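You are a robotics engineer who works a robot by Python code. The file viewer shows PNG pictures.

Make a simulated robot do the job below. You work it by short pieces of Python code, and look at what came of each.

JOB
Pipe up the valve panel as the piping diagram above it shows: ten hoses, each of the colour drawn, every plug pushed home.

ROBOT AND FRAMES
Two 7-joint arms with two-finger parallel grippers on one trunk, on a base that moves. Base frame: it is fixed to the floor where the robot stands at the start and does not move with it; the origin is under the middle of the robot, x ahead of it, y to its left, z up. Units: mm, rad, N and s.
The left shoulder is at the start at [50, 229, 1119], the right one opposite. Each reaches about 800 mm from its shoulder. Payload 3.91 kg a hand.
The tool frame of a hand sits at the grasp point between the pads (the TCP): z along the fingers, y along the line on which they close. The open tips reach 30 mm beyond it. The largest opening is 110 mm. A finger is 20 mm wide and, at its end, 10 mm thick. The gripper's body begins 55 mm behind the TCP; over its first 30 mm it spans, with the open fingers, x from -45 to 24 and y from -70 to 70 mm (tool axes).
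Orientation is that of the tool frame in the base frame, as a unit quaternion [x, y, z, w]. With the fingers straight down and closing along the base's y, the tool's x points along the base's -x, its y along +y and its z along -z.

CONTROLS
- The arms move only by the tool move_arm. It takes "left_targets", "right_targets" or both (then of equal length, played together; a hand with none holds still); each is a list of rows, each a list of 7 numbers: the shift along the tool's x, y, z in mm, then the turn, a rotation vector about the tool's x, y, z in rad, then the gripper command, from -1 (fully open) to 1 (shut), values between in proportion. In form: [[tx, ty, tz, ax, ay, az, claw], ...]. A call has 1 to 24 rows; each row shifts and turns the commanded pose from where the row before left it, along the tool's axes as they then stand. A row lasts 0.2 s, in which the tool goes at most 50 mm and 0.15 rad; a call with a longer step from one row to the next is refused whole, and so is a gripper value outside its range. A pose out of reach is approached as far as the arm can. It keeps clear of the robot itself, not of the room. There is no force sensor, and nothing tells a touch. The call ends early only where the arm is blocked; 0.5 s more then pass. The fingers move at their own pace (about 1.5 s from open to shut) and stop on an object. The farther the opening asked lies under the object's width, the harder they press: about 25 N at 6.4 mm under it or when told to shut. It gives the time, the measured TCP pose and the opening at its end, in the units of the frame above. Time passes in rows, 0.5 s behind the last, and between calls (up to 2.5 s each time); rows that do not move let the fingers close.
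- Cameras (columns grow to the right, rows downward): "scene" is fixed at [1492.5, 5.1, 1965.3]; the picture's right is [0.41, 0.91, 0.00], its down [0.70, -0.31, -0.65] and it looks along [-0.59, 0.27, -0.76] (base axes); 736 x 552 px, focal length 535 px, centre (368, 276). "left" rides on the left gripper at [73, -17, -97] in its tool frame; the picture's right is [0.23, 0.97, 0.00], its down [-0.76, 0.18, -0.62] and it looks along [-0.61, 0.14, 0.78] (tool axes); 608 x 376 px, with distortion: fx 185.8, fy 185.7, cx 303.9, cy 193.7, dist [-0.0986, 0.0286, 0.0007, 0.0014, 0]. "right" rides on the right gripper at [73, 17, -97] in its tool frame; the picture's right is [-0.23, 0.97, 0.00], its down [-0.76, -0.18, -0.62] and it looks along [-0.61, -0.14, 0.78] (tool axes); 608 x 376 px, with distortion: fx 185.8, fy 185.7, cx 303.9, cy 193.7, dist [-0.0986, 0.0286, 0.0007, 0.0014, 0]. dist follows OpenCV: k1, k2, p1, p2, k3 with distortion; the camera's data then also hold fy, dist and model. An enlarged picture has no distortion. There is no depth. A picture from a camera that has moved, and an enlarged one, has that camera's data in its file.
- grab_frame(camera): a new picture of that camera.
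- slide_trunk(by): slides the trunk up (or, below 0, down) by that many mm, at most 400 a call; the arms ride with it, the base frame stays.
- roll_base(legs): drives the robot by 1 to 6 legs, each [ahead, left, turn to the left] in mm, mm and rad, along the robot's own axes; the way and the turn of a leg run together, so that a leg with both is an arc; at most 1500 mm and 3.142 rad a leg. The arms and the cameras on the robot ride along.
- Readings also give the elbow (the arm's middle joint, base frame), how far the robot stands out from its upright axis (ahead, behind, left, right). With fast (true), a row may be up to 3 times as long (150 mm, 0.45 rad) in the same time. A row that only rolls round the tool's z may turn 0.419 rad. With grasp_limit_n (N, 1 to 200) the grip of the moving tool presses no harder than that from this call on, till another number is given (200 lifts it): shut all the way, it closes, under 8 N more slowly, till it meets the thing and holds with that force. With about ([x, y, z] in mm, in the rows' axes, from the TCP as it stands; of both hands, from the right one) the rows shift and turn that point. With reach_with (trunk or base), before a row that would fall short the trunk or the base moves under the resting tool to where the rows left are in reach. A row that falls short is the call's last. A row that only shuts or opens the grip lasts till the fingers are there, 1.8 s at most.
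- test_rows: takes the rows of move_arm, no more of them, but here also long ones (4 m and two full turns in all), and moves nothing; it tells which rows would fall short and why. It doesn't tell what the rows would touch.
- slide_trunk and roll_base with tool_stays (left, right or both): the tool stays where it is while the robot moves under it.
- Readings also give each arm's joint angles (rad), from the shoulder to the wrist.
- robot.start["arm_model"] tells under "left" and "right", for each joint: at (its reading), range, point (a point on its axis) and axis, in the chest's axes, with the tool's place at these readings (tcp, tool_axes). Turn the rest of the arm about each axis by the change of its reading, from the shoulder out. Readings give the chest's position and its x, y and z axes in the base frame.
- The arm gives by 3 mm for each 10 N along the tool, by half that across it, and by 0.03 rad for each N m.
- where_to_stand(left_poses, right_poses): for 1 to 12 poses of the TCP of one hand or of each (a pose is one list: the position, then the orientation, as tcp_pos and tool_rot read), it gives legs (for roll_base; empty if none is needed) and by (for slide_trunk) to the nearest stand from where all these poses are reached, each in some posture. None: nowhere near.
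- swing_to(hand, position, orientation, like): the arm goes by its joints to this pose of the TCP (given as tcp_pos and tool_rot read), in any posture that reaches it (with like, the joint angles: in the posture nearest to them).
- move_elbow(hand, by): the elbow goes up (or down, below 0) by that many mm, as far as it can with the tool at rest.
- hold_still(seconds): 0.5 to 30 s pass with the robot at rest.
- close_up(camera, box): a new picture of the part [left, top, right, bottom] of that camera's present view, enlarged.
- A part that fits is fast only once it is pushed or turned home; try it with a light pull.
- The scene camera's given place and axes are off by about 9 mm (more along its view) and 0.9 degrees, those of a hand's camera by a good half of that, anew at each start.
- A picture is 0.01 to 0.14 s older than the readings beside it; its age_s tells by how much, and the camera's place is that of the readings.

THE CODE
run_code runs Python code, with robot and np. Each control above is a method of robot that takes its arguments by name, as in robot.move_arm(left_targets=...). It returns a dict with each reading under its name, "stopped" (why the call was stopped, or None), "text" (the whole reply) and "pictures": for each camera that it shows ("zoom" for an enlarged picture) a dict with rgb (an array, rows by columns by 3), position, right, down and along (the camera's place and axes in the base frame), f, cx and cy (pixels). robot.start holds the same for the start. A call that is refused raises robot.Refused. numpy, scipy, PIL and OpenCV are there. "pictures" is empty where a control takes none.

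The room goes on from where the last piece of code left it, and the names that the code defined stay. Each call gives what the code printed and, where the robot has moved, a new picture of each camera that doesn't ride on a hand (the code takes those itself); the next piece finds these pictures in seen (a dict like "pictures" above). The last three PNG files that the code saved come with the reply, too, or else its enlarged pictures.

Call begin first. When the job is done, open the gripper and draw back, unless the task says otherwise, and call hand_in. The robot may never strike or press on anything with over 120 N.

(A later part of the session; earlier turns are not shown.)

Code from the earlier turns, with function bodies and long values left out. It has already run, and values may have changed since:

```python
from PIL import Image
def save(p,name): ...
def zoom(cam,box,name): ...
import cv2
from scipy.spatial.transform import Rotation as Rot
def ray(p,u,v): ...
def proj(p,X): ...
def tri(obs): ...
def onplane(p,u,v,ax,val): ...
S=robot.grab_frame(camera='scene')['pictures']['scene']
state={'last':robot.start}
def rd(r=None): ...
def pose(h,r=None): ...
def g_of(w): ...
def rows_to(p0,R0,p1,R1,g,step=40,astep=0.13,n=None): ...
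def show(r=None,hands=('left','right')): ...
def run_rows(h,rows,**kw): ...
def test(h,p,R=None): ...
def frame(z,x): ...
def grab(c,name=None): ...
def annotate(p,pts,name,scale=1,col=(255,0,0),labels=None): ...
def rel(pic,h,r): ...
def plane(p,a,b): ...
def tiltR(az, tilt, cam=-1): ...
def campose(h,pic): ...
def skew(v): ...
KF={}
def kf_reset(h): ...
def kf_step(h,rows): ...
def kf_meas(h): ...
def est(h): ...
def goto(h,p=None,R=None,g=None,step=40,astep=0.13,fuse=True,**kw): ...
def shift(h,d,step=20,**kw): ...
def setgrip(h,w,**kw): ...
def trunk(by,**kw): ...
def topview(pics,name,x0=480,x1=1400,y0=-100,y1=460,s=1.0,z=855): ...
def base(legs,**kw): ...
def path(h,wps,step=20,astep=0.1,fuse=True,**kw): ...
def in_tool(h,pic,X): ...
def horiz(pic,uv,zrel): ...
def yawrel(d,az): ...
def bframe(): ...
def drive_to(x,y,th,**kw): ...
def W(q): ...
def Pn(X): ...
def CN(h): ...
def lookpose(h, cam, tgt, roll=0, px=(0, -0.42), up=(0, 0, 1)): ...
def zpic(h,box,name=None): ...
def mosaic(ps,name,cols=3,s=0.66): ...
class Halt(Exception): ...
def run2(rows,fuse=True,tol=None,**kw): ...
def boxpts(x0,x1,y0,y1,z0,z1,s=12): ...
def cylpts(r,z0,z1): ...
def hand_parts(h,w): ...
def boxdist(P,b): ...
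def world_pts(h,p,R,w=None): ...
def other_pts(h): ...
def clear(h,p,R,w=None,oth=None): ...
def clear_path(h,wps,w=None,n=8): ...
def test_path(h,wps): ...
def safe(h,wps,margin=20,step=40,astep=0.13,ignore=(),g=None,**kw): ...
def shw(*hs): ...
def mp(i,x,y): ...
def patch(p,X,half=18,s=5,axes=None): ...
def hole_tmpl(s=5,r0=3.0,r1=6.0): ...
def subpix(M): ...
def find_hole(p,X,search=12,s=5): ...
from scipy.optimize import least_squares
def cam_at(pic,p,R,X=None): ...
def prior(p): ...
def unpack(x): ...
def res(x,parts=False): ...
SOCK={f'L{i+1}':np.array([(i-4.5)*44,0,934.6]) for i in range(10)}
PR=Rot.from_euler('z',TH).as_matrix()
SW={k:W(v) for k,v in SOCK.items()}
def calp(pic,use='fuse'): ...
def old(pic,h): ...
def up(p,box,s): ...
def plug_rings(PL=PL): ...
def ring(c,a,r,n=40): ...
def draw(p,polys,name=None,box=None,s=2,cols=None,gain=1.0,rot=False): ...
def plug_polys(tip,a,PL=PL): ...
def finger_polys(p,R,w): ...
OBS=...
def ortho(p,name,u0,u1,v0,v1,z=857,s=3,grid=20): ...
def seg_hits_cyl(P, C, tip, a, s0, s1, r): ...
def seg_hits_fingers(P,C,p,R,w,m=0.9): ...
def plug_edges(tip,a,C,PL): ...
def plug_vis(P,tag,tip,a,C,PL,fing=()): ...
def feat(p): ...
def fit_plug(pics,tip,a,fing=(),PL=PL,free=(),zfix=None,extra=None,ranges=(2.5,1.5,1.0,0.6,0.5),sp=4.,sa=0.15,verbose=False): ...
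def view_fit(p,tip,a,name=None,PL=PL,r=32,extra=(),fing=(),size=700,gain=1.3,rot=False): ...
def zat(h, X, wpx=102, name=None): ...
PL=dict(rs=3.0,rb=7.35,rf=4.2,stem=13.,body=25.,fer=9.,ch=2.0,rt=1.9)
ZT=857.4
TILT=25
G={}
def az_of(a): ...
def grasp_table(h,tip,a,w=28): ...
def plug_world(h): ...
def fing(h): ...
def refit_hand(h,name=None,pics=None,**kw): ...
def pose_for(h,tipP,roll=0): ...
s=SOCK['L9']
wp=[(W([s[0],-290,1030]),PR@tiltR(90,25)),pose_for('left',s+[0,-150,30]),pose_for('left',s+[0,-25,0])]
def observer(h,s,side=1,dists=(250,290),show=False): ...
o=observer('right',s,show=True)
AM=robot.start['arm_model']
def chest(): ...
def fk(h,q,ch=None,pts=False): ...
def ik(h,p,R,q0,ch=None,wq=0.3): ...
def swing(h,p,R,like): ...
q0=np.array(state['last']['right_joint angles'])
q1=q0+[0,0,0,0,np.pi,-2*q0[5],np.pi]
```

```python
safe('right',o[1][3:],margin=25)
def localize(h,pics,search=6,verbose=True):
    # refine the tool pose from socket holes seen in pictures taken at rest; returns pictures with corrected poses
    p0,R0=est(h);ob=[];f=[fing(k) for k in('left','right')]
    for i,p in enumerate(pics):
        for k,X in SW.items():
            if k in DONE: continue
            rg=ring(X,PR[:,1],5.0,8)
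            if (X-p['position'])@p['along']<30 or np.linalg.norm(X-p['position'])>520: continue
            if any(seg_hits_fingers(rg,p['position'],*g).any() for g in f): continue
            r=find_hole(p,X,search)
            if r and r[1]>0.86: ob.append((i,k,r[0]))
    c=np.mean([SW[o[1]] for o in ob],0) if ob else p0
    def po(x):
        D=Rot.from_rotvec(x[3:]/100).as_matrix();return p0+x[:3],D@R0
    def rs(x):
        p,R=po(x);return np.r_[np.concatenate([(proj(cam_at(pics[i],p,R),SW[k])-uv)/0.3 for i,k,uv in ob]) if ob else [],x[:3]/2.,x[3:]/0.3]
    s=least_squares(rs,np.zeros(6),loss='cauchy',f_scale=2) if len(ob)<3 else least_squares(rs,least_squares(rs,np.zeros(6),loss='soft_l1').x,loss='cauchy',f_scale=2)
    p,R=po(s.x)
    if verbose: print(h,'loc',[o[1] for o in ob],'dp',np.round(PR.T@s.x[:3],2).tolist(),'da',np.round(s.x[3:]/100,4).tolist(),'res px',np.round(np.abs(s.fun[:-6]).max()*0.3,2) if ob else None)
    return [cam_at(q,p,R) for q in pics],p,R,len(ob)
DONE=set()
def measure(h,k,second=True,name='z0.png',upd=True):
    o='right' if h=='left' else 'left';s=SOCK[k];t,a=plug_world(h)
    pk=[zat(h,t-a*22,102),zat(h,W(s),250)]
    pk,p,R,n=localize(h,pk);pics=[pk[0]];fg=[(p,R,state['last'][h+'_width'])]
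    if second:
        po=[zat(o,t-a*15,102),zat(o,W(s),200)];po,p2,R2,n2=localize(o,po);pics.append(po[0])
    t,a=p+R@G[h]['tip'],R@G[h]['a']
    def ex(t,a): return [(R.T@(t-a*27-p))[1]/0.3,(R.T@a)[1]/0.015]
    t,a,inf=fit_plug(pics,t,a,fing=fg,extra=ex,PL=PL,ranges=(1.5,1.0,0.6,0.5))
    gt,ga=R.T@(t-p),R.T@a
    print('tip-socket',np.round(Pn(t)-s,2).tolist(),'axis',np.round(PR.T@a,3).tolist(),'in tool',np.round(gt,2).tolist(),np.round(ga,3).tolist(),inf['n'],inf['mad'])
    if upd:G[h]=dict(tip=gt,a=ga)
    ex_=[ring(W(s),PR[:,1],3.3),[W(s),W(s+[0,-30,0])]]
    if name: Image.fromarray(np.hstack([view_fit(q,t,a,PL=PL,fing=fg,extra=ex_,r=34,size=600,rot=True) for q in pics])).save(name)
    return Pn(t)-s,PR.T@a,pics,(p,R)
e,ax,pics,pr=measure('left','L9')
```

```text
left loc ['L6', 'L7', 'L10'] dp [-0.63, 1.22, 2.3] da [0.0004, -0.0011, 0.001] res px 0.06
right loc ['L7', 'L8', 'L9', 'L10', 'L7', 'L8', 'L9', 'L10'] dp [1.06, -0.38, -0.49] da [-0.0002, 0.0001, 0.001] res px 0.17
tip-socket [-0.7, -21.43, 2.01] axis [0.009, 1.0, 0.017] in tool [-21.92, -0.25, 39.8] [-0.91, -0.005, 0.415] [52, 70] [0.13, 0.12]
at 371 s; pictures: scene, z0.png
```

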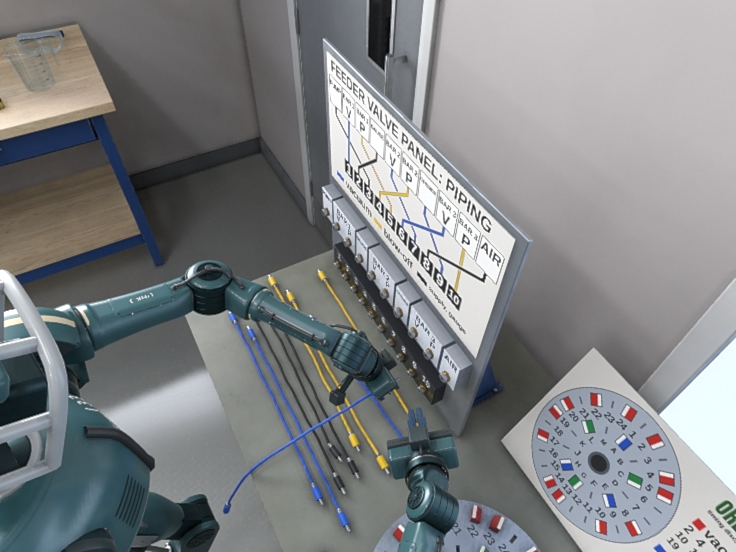

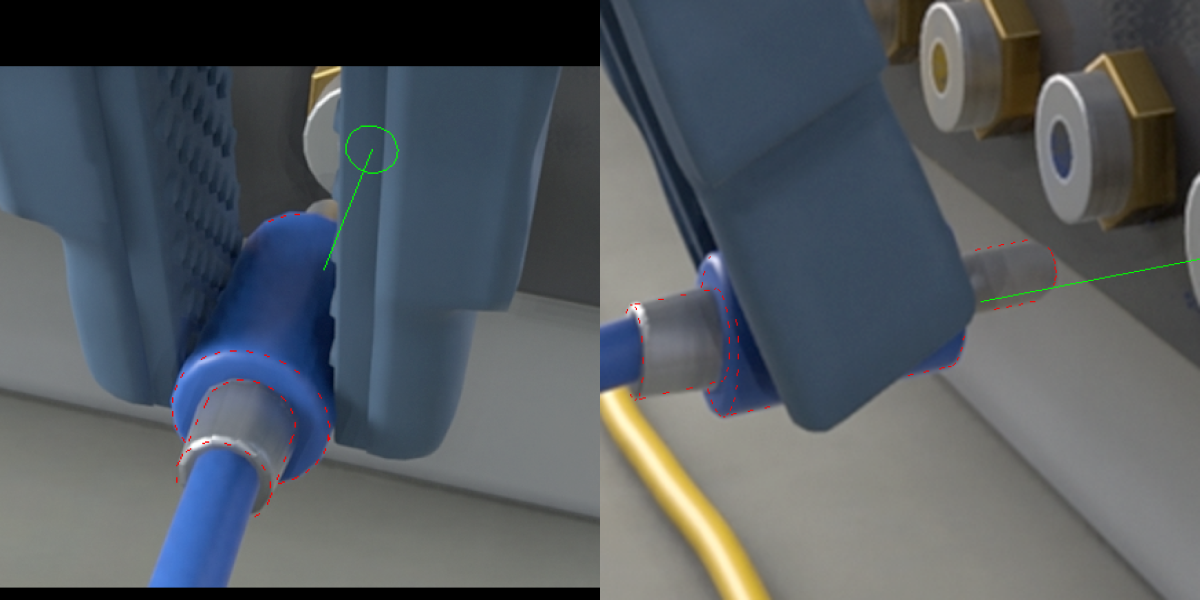

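```python
def adopt(h,pr): KF[h].update(p=pr[0].copy(),R=pr[1].copy(),P=np.diag([0.2**2]*3+[0.001**2]*3))
def tip_to(h,tipP,step=6,roll=0,**kw):
    p,R=pose_for(h,tipP,roll); return goto(h,p,R,step=step,astep=0.03,fuse=False,**kw)
adopt('left',pr); tip_to('left',s+[0,-4,0])
e,ax,pics,pr=measure('left','L9')
```

```text
left loc ['L6', 'L7', 'L10'] dp [-0.02, -0.15, 0.12] da [0.0, -0.0004, 0.0003] res px 0.03
right loc ['L9', 'L10', 'L9', 'L10'] dp [0.02, -0.13, -1.15] da [-0.0002, -0.0006, -0.0001] res px 0.06
tip-socket [0.28, -4.65, 0.46] axis [0.004, 1.0, -0.002] in tool [-21.61, -0.55, 39.28] [-0.909, -0.01, 0.417] [55, 67] [0.13, 0.13]
at 373 s; pictures: scene, z0.png
```

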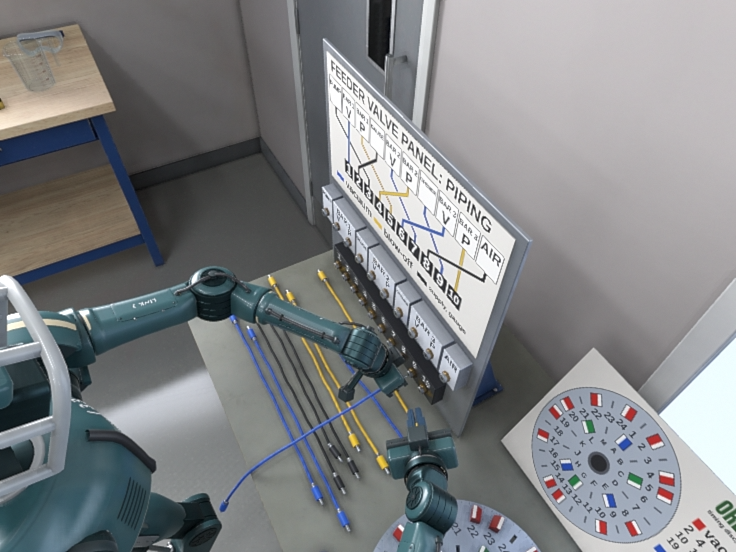

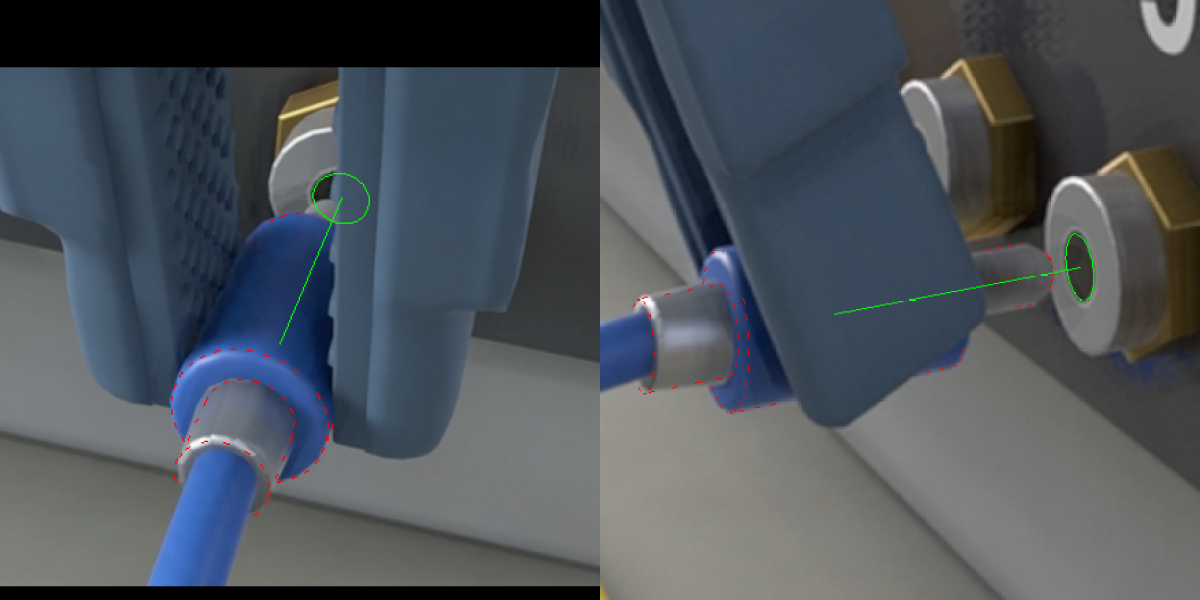

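```python
G['left']=dict(tip=np.array([-21.7,-0.3,39.55]),a=G['left']['a']); adopt('left',pr)
def crop(p,X,r=30,size=400,rot=True,gain=1.3,extra=()):
    c=proj(p,X);sc=p['f']/((X-p['position'])@p['along']);h=int(r*sc);s=max(1,int(round(size/(2*h))))
    im=draw(p,list(extra),None,[c[0]-h,c[1]-h,c[0]+h,c[1]+h],s,gain=gain,rot=rot,cols=[(0,255,0)]*len(extra))
    return cv2.resize(im,(size,size),interpolation=cv2.INTER_AREA)
ims=[];ims2=[]
for dpt in(4,9,13):
    tip_to('left',s+[0,dpt,0],step=2)
    pk,p,R,n=localize('left',[zat('left',W(s),250)])
    print(dpt,'tip',Pn(p+R@G['left']['tip'])-s)
    ims.append(crop(zat('right',W(s+[0,-12,0]),102),W(s+[0,-12,0])));ims2.append(crop(zat('left',W(s+[0,-12,0]),102),W(s+[0,-12,0])))
mosaic(ims+ims2,'m.png',3,1)
```

```text
left loc ['L7', 'L10'] dp [0.27, -1.15, -0.12] da [-0.0002, 0.0013, -0.0007] res px 0.05
4 tip [ 0.3  2.8 -0.1]
left loc ['L7', 'L10'] dp [0.24, -2.07, -0.08] da [-0.0002, 0.0008, -0.0003] res px 0.03
9 tip [ 0.2  6.9 -0.1]
left loc ['L7', 'L8', 'L10'] dp [0.2, -4.82, 0.04] da [-0.0002, 0.0013, -0.0012] res px 0.1
13 tip [0.2 8.2 0. ]
at 376 s; pictures: scene, m.png
```

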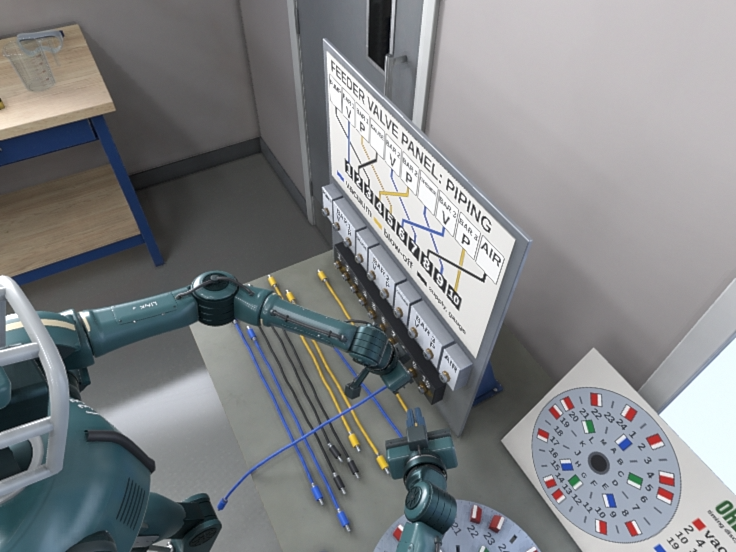

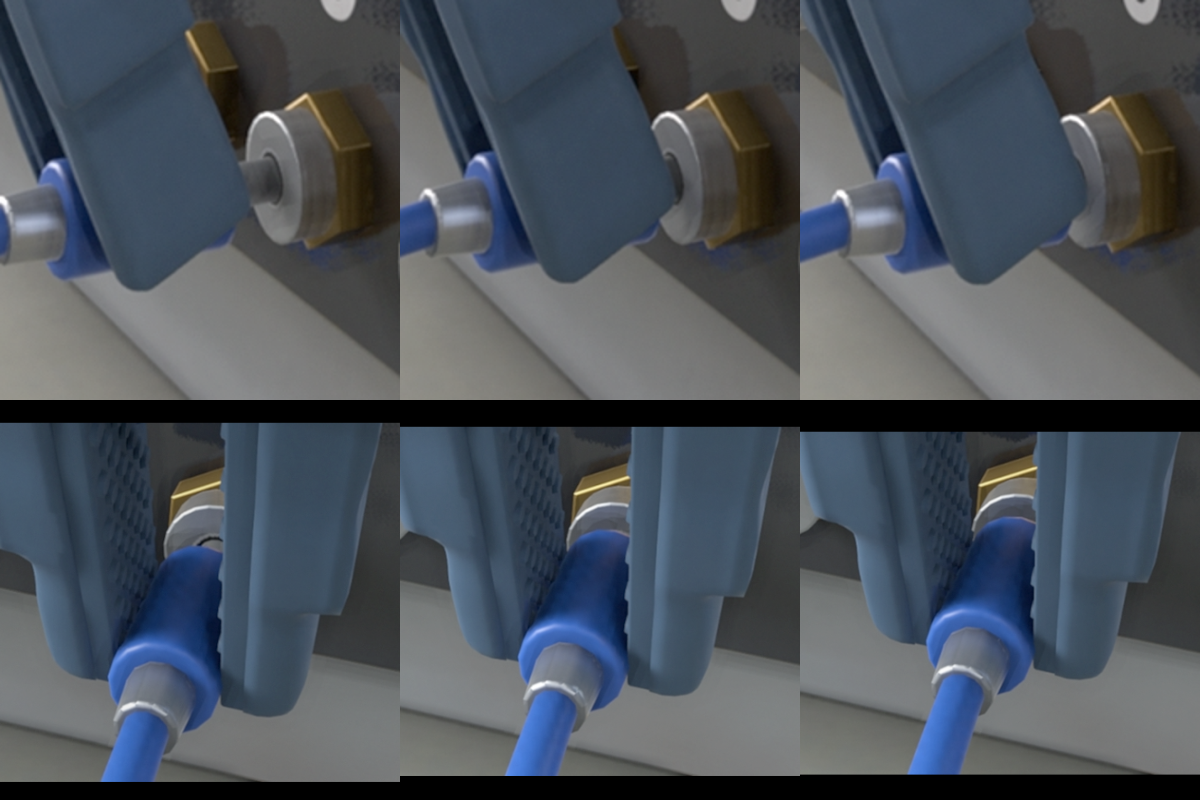

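```python
def depth(h,k,verbose=False):
    s=SOCK[k];t,a=plug_world(h);sp0=est(h)
    pk,p,R,n=localize(h,[zat(h,t-a*26,102),zat(h,W(s),250)],search=9,verbose=verbose)
    fg=[(p,R,state['last'][h+'_width'])];t,a=p+R@G[h]['tip'],R@G[h]['a']
    d0=Pn(t)-s
    def ex(t,a): return np.r_[(Pn(t)-s)[[0,2]]/0.15,(PR.T@a)[[0,2]]/0.02]
    t2,a2,inf=fit_plug([pk[0]],t,a,fing=fg,extra=ex,PL=PL,ranges=(1.5,1.0,0.6,0.5))
    print('  by hand',np.round(d0,2).tolist(),'by plug',np.round(Pn(t2)-s,2).tolist(),np.round(PR.T@a2,3).tolist(),inf['mad'],'n',n,'w',state['last'][h+'_width'])
    return (Pn(t2)-s)[1],d0[1],pk[0]
ims=[];ims2=[]
for dpt in(15,17,19):
    tip_to('left',s+[0,dpt,0],step=1);print(dpt)
    d1,d0,pic=depth('left','L9')
    ims.append(crop(zat('right',W(s+[0,-12,0]),102),W(s+[0,-12,0])));ims2.append(crop(pic,W(s+[0,-12,0])))
mosaic(ims+ims2,'m.png',3,1)
```

```text
15
  by hand [0.16, 11.44, 0.19] by plug [0.02, 11.8, 0.35] [-0.005, 1.0, 0.013] [0.09] n 4 w 12.7
17
  by hand [0.15, 12.84, 0.18] by plug [0.0, 13.05, 0.44] [-0.005, 1.0, 0.013] [0.09] n 4 w 12.7
19
  by hand [0.14, 12.91, 0.16] by plug [0.01, 12.94, 0.52] [-0.004, 1.0, 0.012] [0.1] n 4 w 12.7
at 378 s; pictures: scene, m.png
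```

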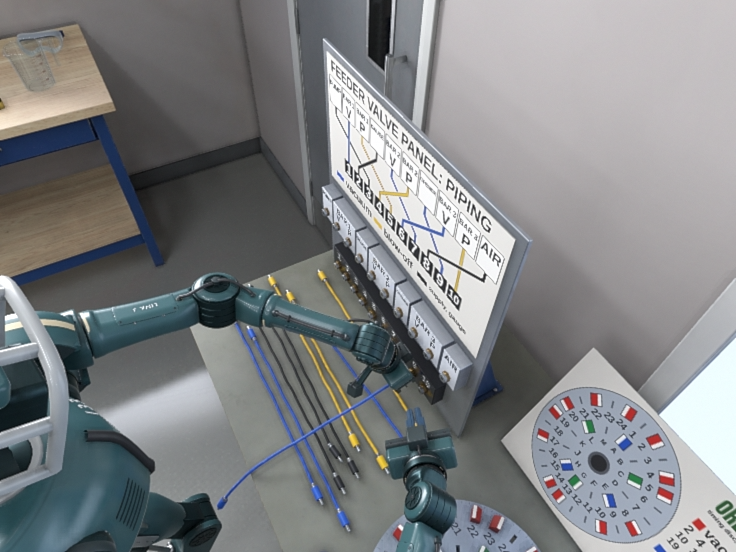

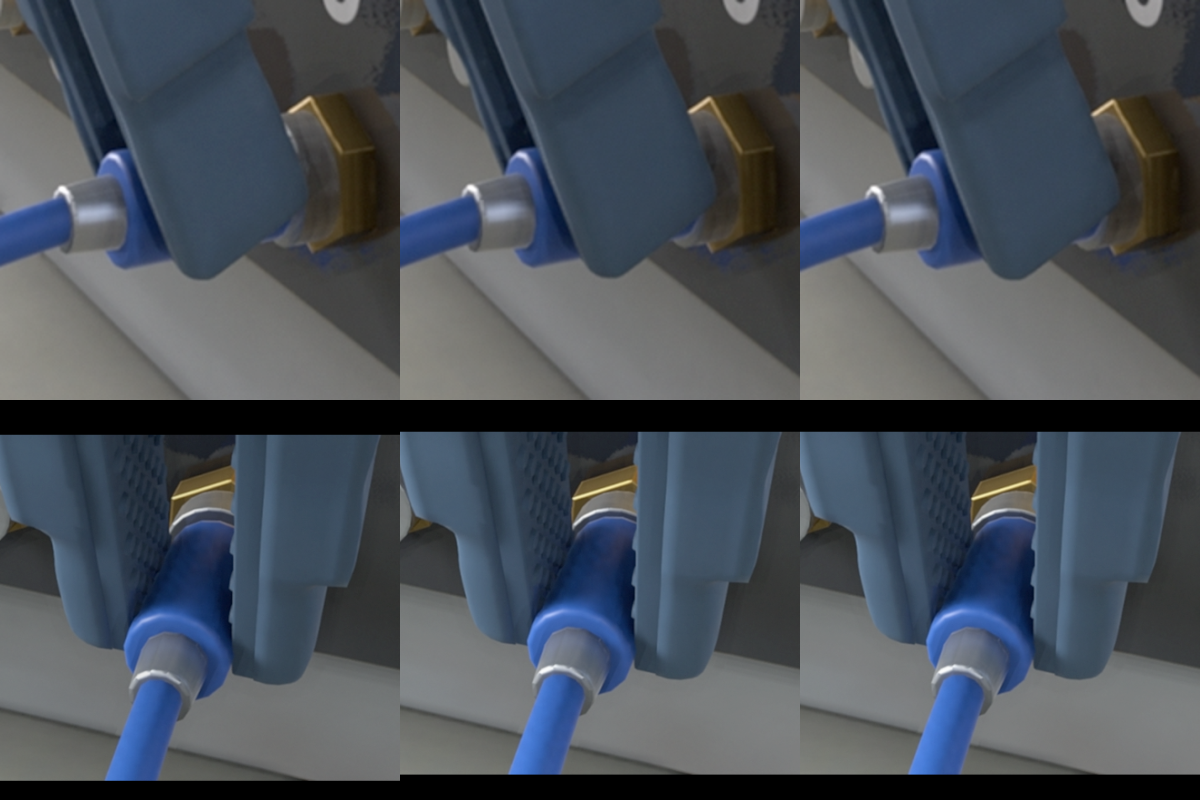

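```python
tip_to('left',s+[0,10.5,0],step=3);print('pull');depth('left','L9')
tip_to('left',s+[0,15,0],step=3);print('back');depth('left','L9')
tip_to('left',s+[0,13.2,0],step=3)
setgrip('left',28)
p,R=est('left');goto('left',p-R[:,2]*30+PR@[0,-10,0],step=10)
DONE.add('L9')
goto('left',est('left')[0]+PR@[-60,-50,50],step=20)
X=W(s+[0,-12,0])
mosaic([crop(zat('right',X,102),X,size=550),crop(zat('left',X,102),X,size=550)],'m.png',2,1)
```

```text
pull
  by hand [0.19, 13.12, -0.14] by plug [0.01, 13.26, 0.12] [-0.008, 1.0, 0.012] [0.09] n 2 w 12.7
back
  by hand [0.12, 12.88, 0.11] by plug [-0.01, 13.18, 0.31] [-0.004, 1.0, 0.014] [0.1] n 4 w 12.7
at 384 s; pictures: scene, m.png
```

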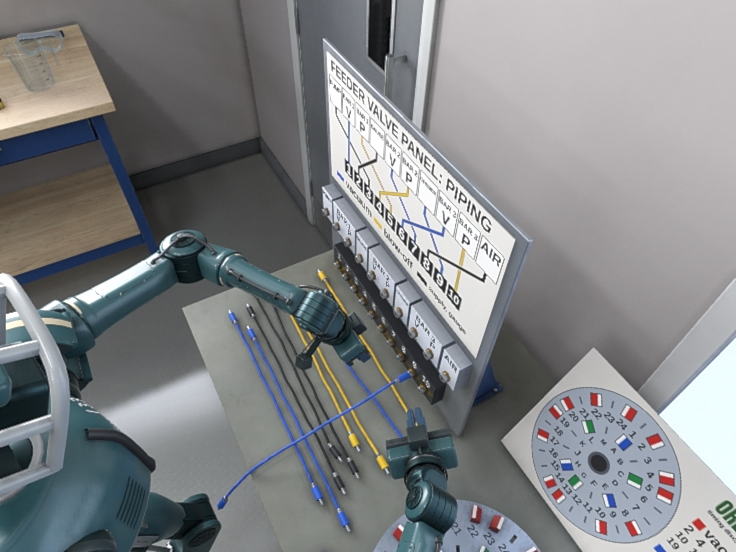

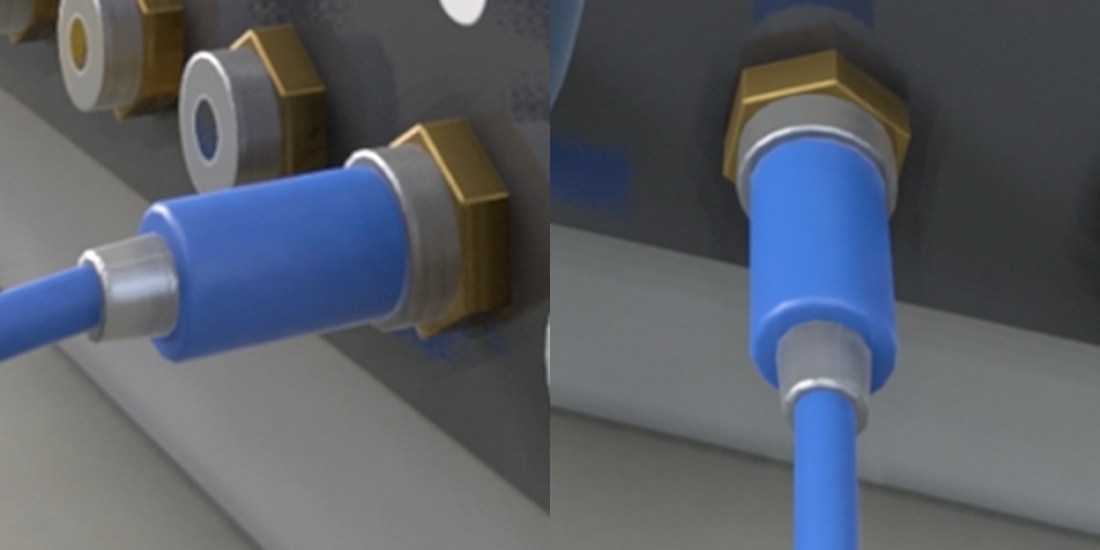

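```python
safe('left',[(W([-60,-170,1040]),PR@tiltR(90,25)),(W([-230,-110,1010]),PR@tiltR(90,30))])
setgrip('left',4)
Va=zat('left',W([-235,-30,857]),200); ortho(Va,'z0.png',-330,-100,-130,60)
safe('right',lookpose('right',[400,-230,1030],[154,-230,870],0,px=(0,-0.45)),margin=25)
Vb=zat('right',W([154,-230,870]),330,'z1.png');Image.fromarray(Vb['rgb'][::-1,::-1]).resize((1216,752),Image.LANCZOS).save('z1.png')
```

```text
at 389 s; pictures: scene, z0.png, z1.png
```

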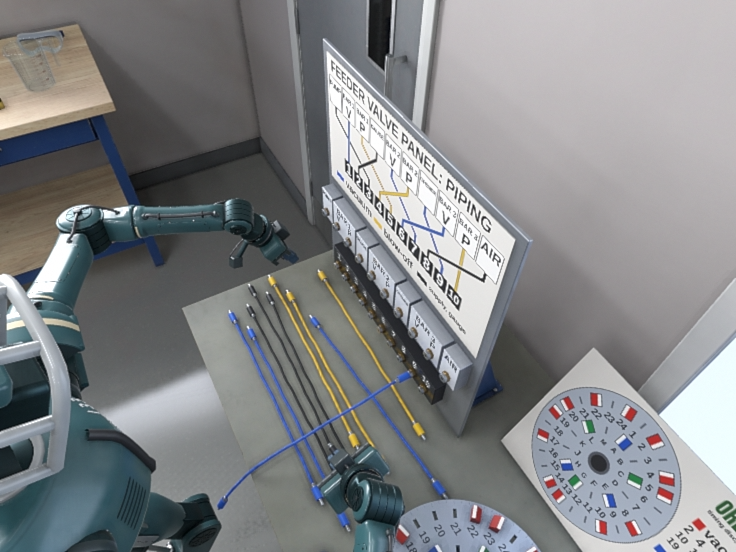

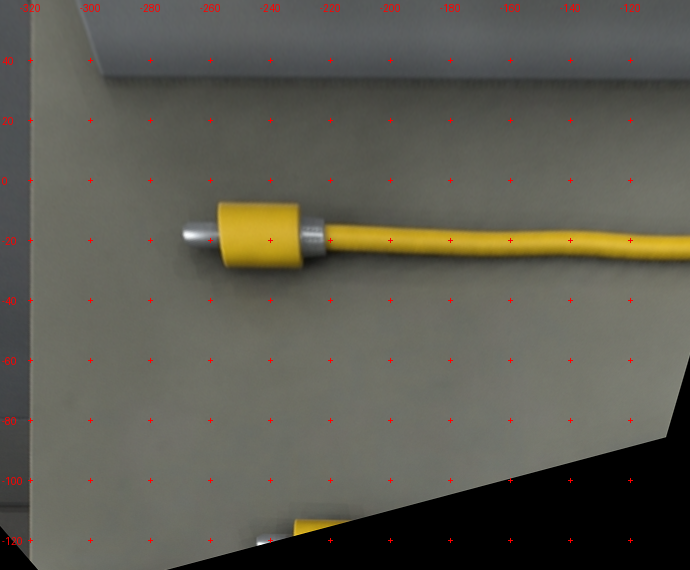

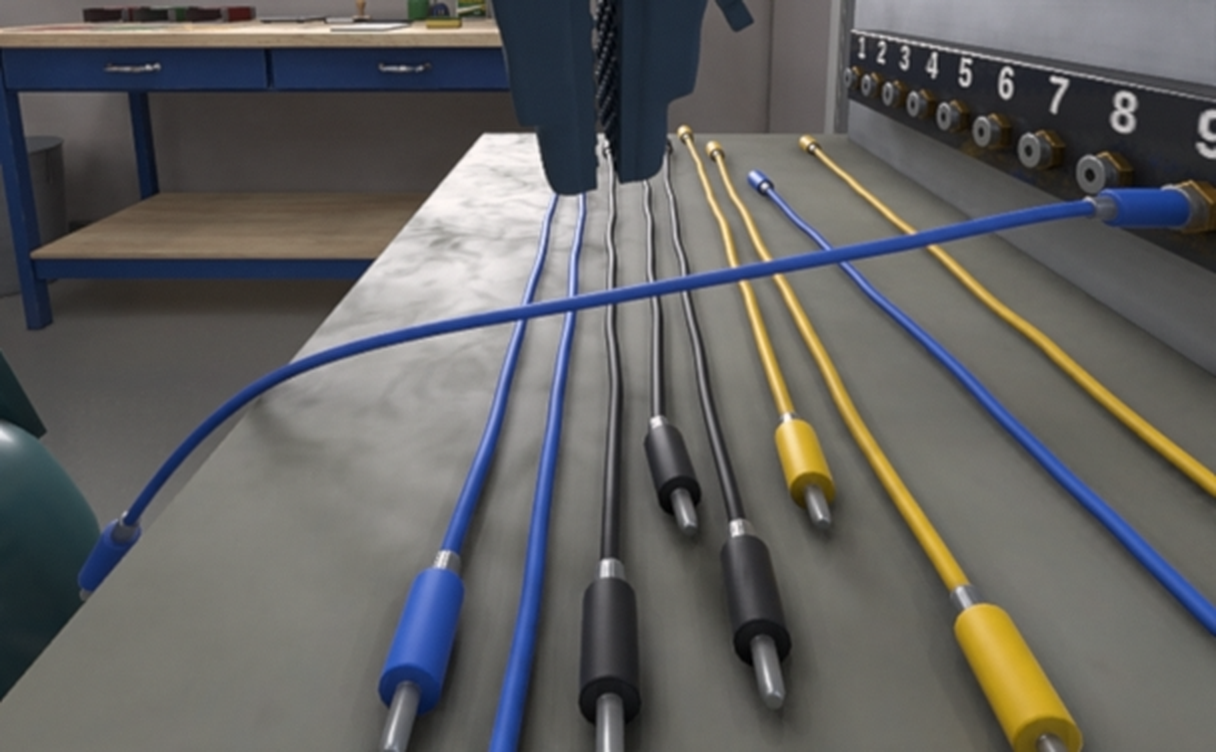

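```python
OBS.update(panel=(-302,295,40,220,850,1480))
safe('right',[(W([350,-200,1130]),PR@tiltR(130,50))],margin=25)
Rs=PR@tiltR(90,35);zs=850+30*np.cos(np.radians(35))+10*np.sin(np.radians(35))+1.5
setgrip('left',32)
wp=[(W([-244,-40,940]),Rs),(W([-244,-10,905]),Rs),(W([-244,-10,zs]),Rs)]
print(clear_path('left',wp)[:5])
safe('left',wp,margin=5,ignore=('fingers-table',),step=10)
zat('left',W([-244,-18,857]),150,'z0.png')
goto('left',W([-244,-76,zs]),step=6)
goto('left',W([-244,-70,zs+4]),step=6)
goto('left',W([-244,-85,960]),step=15)
Va=zat('left',W([-235,-70,857]),200); ortho(Va,'z1.png',-330,-100,-150,40);
```

```text
[(1.5, 'fingers-table'), (2.2, 'fingers-manif'), (3.9, 'body-manif'), (24.6, 'fingers-panel'), (43.9, 'body-panel')]
Traceback (most recent call last):
  File "code75", line 8, in <module>
    safe('left',wp,margin=5,ignore=('fingers-table',),step=10)
    ~~~~^^^^^^^^^^^^^^^^^^^^^^^^^^^^^^^^^^^^^^^^^^^^^^^^^^^^^^
  File "code53", line 53, in safe
    if c[0][0]<margin: raise Halt('clearance '+str(c[:4]))
                       ^^^^^^^^^^^^^^^^^^^^^^^^^^^^^^^^^^^
Halt: clearance [(2.2, 'fingers-manif'), (3.9, 'body-manif'), (24.6, 'fingers-panel'), (43.9, 'body-panel')]
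at 392 s; pictures: scene
```

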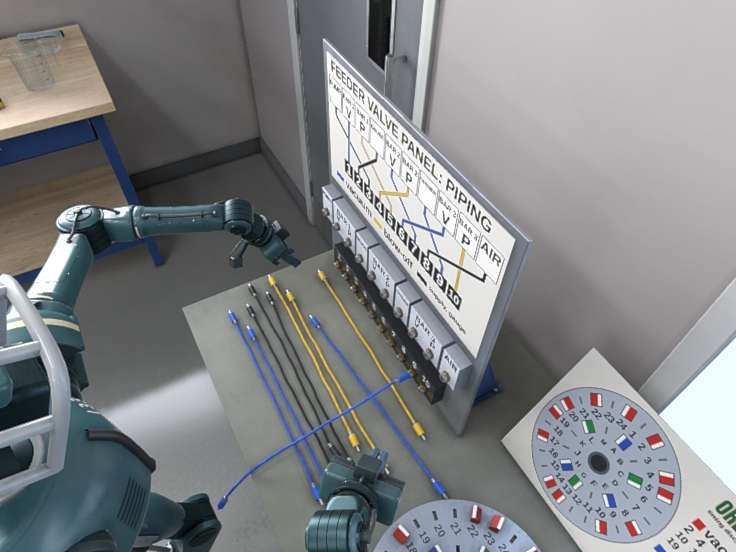

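```python
OBS.update(manif=(-226,226,12,50,910,990),upper=(-282,282,12,50,1052,1130),lsock=(-211,211,0,14,922,948),usock=(-265,265,0,14,1062,1088))
wp=[(W([-244,-45,930]),Rs),(W([-244,-14,899]),Rs),(W([-244,-11,zs]),Rs)]
print(clear_path('left',wp)[:5])
safe('left',wp,margin=5,ignore=('fingers-table',),step=10)
zat('left',W([-244,-18,857]),150,'z0.png')
goto('left',W([-244,-76,zs]),step=6)
goto('left',W([-244,-70,zs+4]),step=6)
goto('left',W([-244,-70,915]),step=15)
goto('left',W([-244,-90,980]),step=15)
Va=zat('left',W([-235,-70,857]),200); ortho(Va,'z1.png',-330,-100,-150,40);
```

```text
[(1.5, 'fingers-table'), (13.1, 'body-lsock'), (14.9, 'fingers-lsock'), (16.9, 'body-manif'), (17.6, 'fingers-manif')]
at 401 s; pictures: scene, z0.png, z1.png
```

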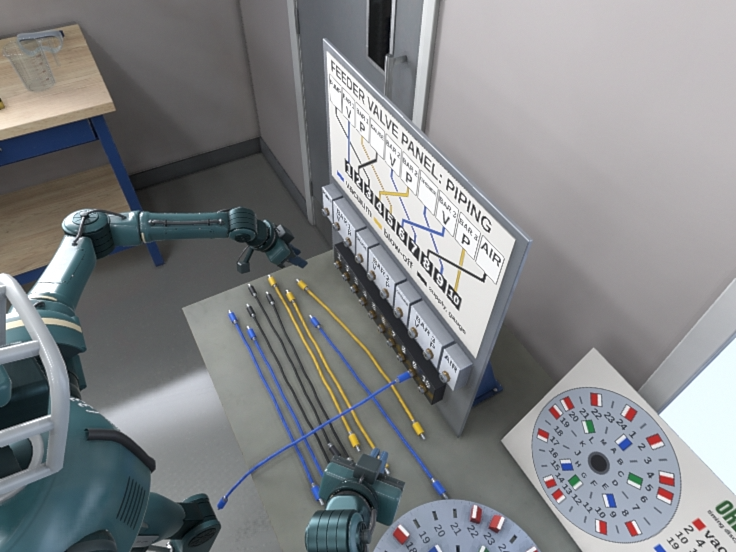

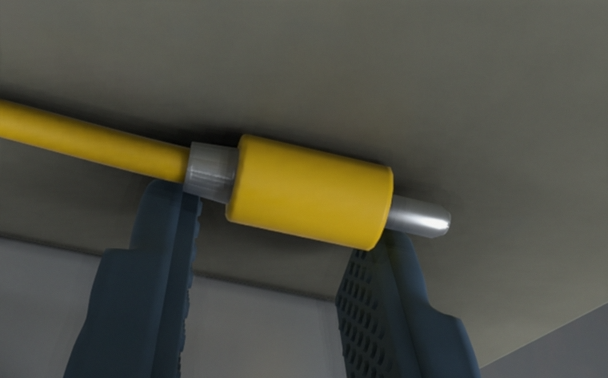

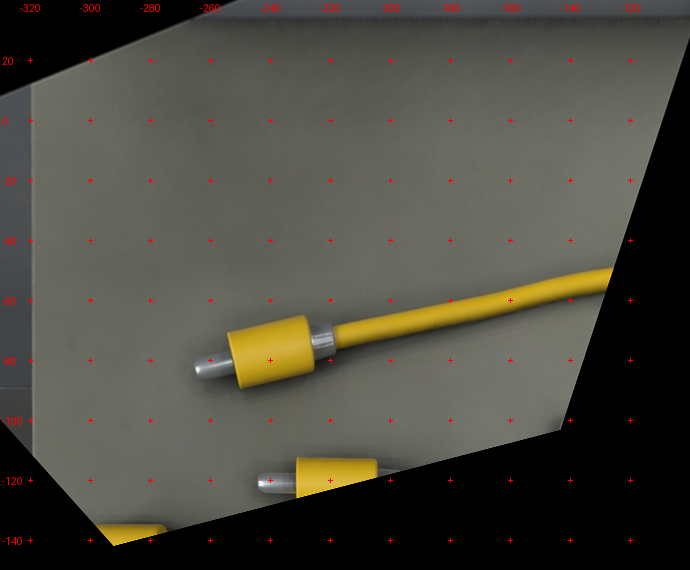

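```python
def avec(az): return PR@np.array([np.cos(np.radians(az)),np.sin(np.radians(az)),0])
def hover(h,u,v,az,z=915,azg=None,via=None):
    tip=W([u,v,ZT]);a=avec(az);azg=az if azg is None else azg
    p=tip-a*25-avec(azg)*9;p[2]=z
    wp=(via or [])+[(p+[0,0,45],PR@tiltR(azg,TILT)),(p,PR@tiltR(azg,TILT))]
    safe(h,wp,margin=8,g=g_of(28),step=30)
    V=zat(h,tip-a*22,120)
    t,a,inf=fit_plug([V],tip,a,zfix=ZT,PL=PL,ranges=(4,3,2,1.5,1,0.6,0.5),sp=8)
    print('on table',Pn(t),round(az_of(a),1),inf['n'],inf['mad'])
    return t,a,inf,view_fit(V,t,a,PL=PL,size=500,r=36)
def grasp(h,t,a,azg=None,w=27):
    if azg is not None:
        c=t-a*26;a=avec(azg);t=c+a*26
    grasp_table(h,t,a,w)
    if not 12<state['last'][h+'_width']<14.2: raise Halt('width')
    shift(h,[0,0,25],step=12)
    G[h]=dict(tip=np.array([-21.7,-0.2,39.5]),a=np.array([-0.907,0,0.421]))
    V,gt,ga=refit_hand(h);G[h]=dict(tip=gt,a=ga)
    return view_fit(V,*plug_world(h),PL=PL,fing=[fing(h)],size=500)
safe('right',[(W([480,-200,1150]),PR@tiltR(130,45))],margin=25)
t,a,inf,im=hover('left',-265,-82.5,192,azg=184,via=[(W([-250,-120,1000]),PR@tiltR(140,20))])
im2=grasp('left',t,a,azg=184)
mosaic([im,im2],'m.png',2,1)
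wp=[(W([-380,-130,980]),PR@tiltR(175,20)),(W([-400,-220,1200]),PR@tiltR(140,35)),(W([-300,-280,1440]),PR@tiltR(100,62))]
print(clear_path('left',wp)[:3],test_path('left',wp))
print(test_path('left',wp[1:]+[(W([0,-260,1440]),PR@tiltR(80,55)),(W([215,-260,1440]),PR@tiltR(80,50)),(W([215,-320,1400]),PR@tiltR(90,40)),(W([210,-300,1100]),PR@tiltR(90,25))]))
```

```text
on table [-266.2  -83.9  857.5] -166.7 [101] [0.08]
width 12.9 plug in tool [-23.1  -0.1  38.2] [-0.906, -0.0, 0.422]
in tool [-22.04, -0.07, 39.35] [-0.905, 0.002, 0.426] [51] [0.08]
[(27.3, 'body-lsock'), (30.0, 'body-usock'), (34.9, 'fingers-table')] every row is in reach
every row is in reach
at 409 s; pictures: scene, m.png
```

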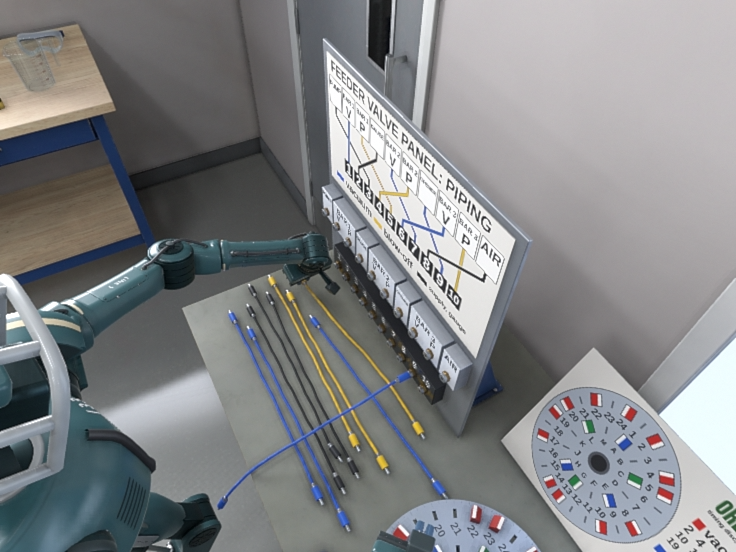

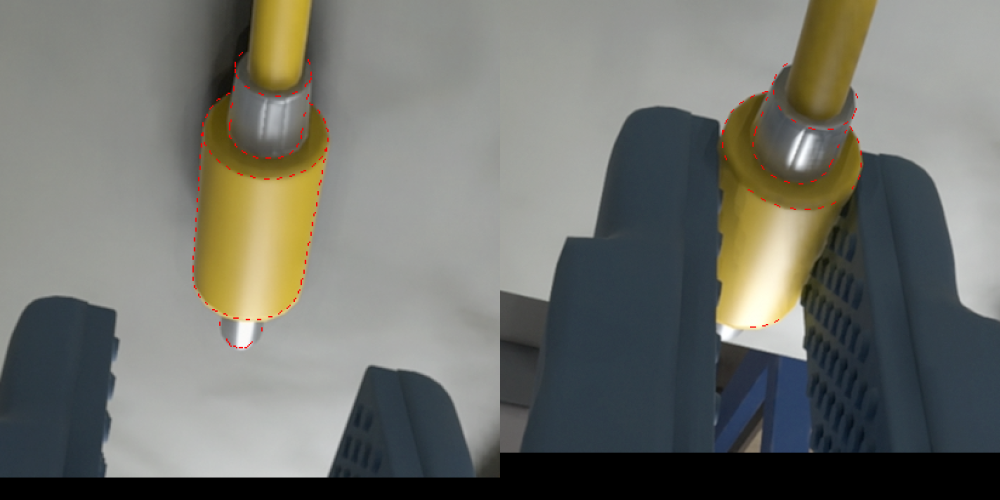

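```python
def lift_out(v):
    vv=min(v,-120)
    safe('left',[(W([-360,vv,975]),PR@tiltR(175,20)),(W([-370,min(vv,-150),1200]),PR@tiltR(150,35)),(W([-320,min(vv+40,-180),1440]),PR@tiltR(115,62))],step=22)
lift_out(-85)
zoom('scene',[150,200,480,500],'z0.png')
safe('left',[(W([-150,-240,1445]),PR@tiltR(90,58)),(W([0,-250,1445]),PR@tiltR(80,55)),(W([215,-250,1440]),PR@tiltR(80,50))],step=15)
rd(robot.hold_still(seconds=3));shw('left')
```

```text
left P [ 213.6 -248.8 1439.9] z [0.13, 0.75, -0.64] x [-0.11, -0.63, -0.77] w 12.9 elb [ -81.7 -384.7 1423.9] q [2.26, 0.19, -1.2, 1.54, 1.42, -1.77, 1.18]
at 429 s; pictures: scene, z0.png
```

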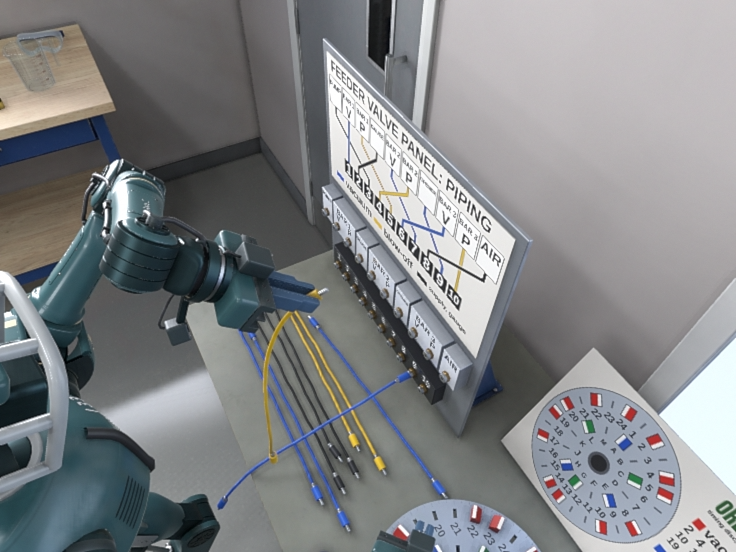

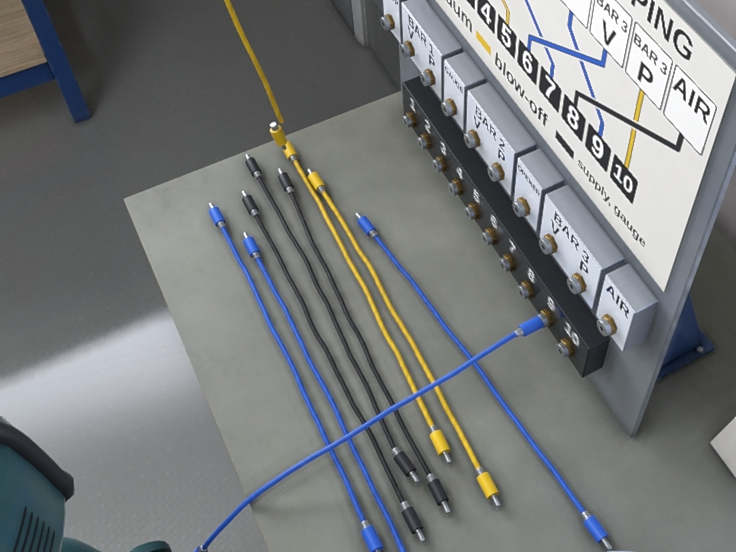

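```python
rd(robot.hold_still(seconds=3))
Vr=zat('right',W([170,-370,900]),300,'z1.png')
Vl=zat('left',W([190,-350,900]),200,'z0.png')
```

```text
at 434 s; pictures: scene, z1.png, z0.png
```

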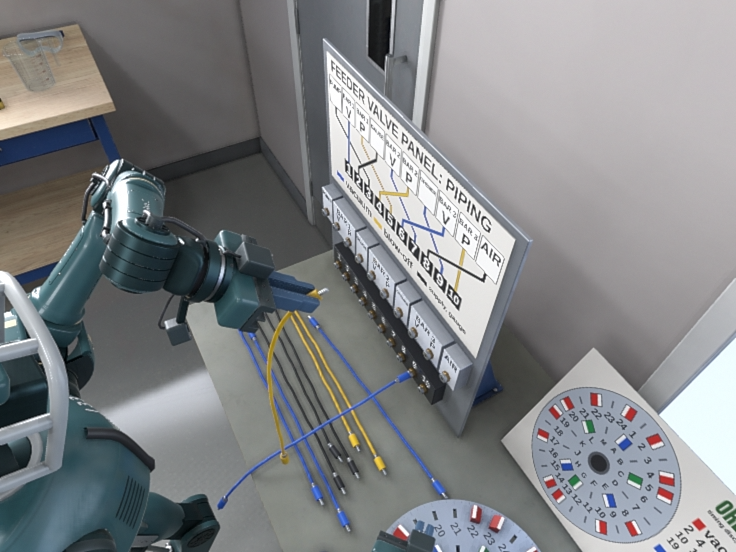

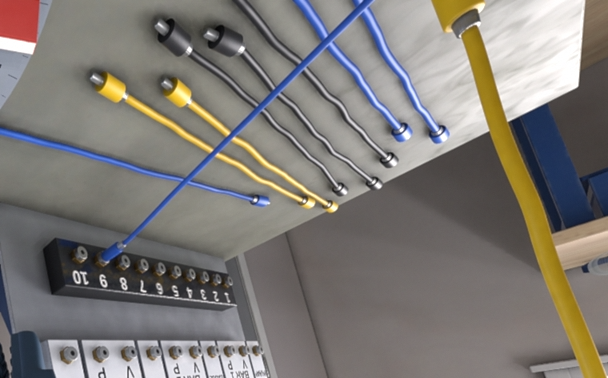

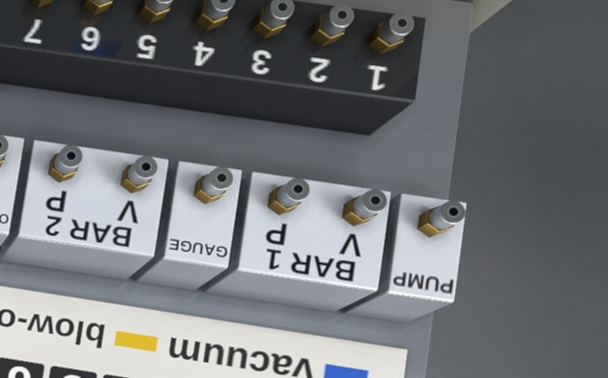

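```python
S0p=dict(S);S0p['cx']-=0.5;S0p['cy']-=0.5
def scam(pic,x):
    q=dict(pic);C=Rot.from_rotvec(x[3:]/100).as_matrix()@np.column_stack([S['right'],S['down'],S['along']]);q.update(position=S['position']+x[:3],right=C[:,0],down=C[:,1],along=C[:,2]);return q
co=[(W([-314,-374,850]),(183.5,307)),(SW['L10'],(423,389)),(SW['U1'],(325,212)),(SW['U10'],(445,376))]
xs=least_squares(lambda x:np.r_[np.concatenate([proj(scam(S0p,x),X)-uv for X,uv in co]),x[:3]/9],np.zeros(6)).x;print(xs)
zs_=[zpic('scene',[300,190,420,310]),zpic('scene',[350,280,470,400])]
ob=[]
for z_ in zs_:
    for k,X in SW.items():
        if k in DONE: continue
        r=find_hole(scam(z_,xs),X,8)
        if r and r[1]>0.75: ob.append((z_,X,r[0]))
so=least_squares(lambda x:np.r_[np.concatenate([(proj(scam(z_,x),X)-uv)/0.5 for z_,X,uv in ob]),(proj(scam(S0p,x),co[0][0])-co[0][1])/1.,x[:3]/9],xs,loss='soft_l1');XS=so.x
print(len(ob),XS,np.median(np.abs(so.fun))*0.5,so.fun[-5:])
SC=scam(S0p,XS)
def sz(box,name=None): return scam(zpic('scene',box,name),XS)
X,e=tri([(SC,284,457),(Vr,465,22)]);print(Pn(X),e)
print('blue tail at edge',Pn(onplane(SC,256,470,2,853)),'end',Pn(onplane(SC,223,501,2,790)))
```

```text
[ -5.3 -12.3  -8.3   1.2  -2.   -1.4]
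Traceback (most recent call last):
  File "code80", line 14, in <module>
    so=least_squares(lambda x:np.r_[np.concatenate([(proj(scam(z_,x),X)-uv)/0.5 for z_,X,uv in ob]),(proj(scam(S0p,x),co[0][0])-co[0][1])/1.,x[:3]/9],xs,loss='soft_l1');XS=so.x
  File "code80", line 14, in <lambda>
    so=least_squares(lambda x:np.r_[np.concatenate([(proj(scam(z_,x),X)-uv)/0.5 for z_,X,uv in ob]),(proj(scam(S0p,x),co[0][0])-co[0][1])/1.,x[:3]/9],xs,loss='soft_l1');XS=so.x
                                    ~~~~~~~~~~~~~~^^^^^^^^^^^^^^^^^^^^^^^^^^^^^^^^^^^^^^^^^^^^^^^^^
ValueError: need at least one array to concatenate
at 434 s; pictures: 536_zoom.png, 537_zoom.png
```

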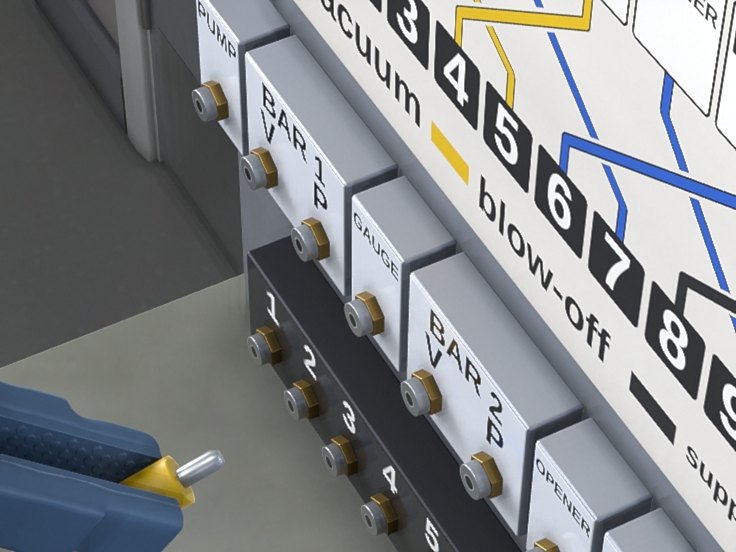

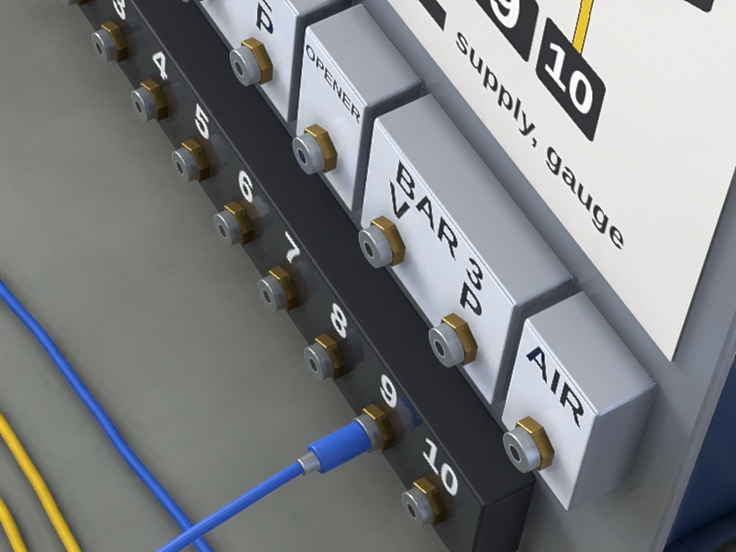

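```python
ob=[(zs_[0],SW[k],uv) for k,uv in dict(U1=(199,105),U2=(247,172),U3=(298,243),U4=(352,318),U5=(408,397),U6=(467,481),L1=(254,350),L2=(290,403),L3=(328,460),L4=(367,519)).items()]
ob+=[(zs_[1],SW[k],uv) for k,uv in dict(L3=(98,46),L4=(138,104),L5=(179,164),L6=(221,228),L7=(265,293),L8=(311,362),L10=(409,506),U6=(237,66),U7=(300,154),U8=(366,246),U9=(437,345),U10=(511,450)).items()]
tp=plug_world('left')[0]
so=least_squares(lambda x:np.r_[np.concatenate([(proj(scam(z_,x),X)-uv)/0.7 for z_,X,uv in ob]),(proj(scam(zs_[0],x),tp)-(221,457))/4,(proj(scam(S0p,x),co[0][0])-co[0][1])/1.,x[:3]/12],xs,loss='soft_l1');XS=so.x
print(len(ob),XS,np.median(np.abs(so.fun))*0.7,so.fun[-7:])
SC=scam(S0p,XS)
def sz(box,name=None): return scam(zpic('scene',box,name),XS)
X,e=tri([(SC,284,457),(Vr,465,22)]);print(Pn(X),e)
print('blue tail at edge',Pn(onplane(SC,256,470,2,853)),'end',Pn(onplane(SC,223,501,2,790)))
```

```text
22 [ 3.5 -5.9  1.4  1.1 -1.8 -1.1] 0.24382475281811367 [ 0.   0.2  1.1  2.1  0.3 -0.5  0.1]
[ 212.8 -310.5  979.5] [1.3, 1.3]
blue tail at edge [ 159.7 -365.6  853. ] end [ 162.3 -450.1  790. ]
at 434 s; pictures: none, as the robot has not moved
```

```python
safe('left',[(W([222,-335,1390]),PR@tiltR(82,38))],step=8,astep=0.03)
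rd(robot.hold_still(seconds=4)); sz([150,350,400,550],'z0.png')
s=SOCK['L10']
safe('left',[(W([222,-330,1250]),PR@tiltR(85,32)),(W([218,-290,1050]),PR@tiltR(90,25))],step=18)
sz([150,350,400,550],'z1.png')
```

```text
at 445 s; pictures: scene, z0.png, z1.png
```

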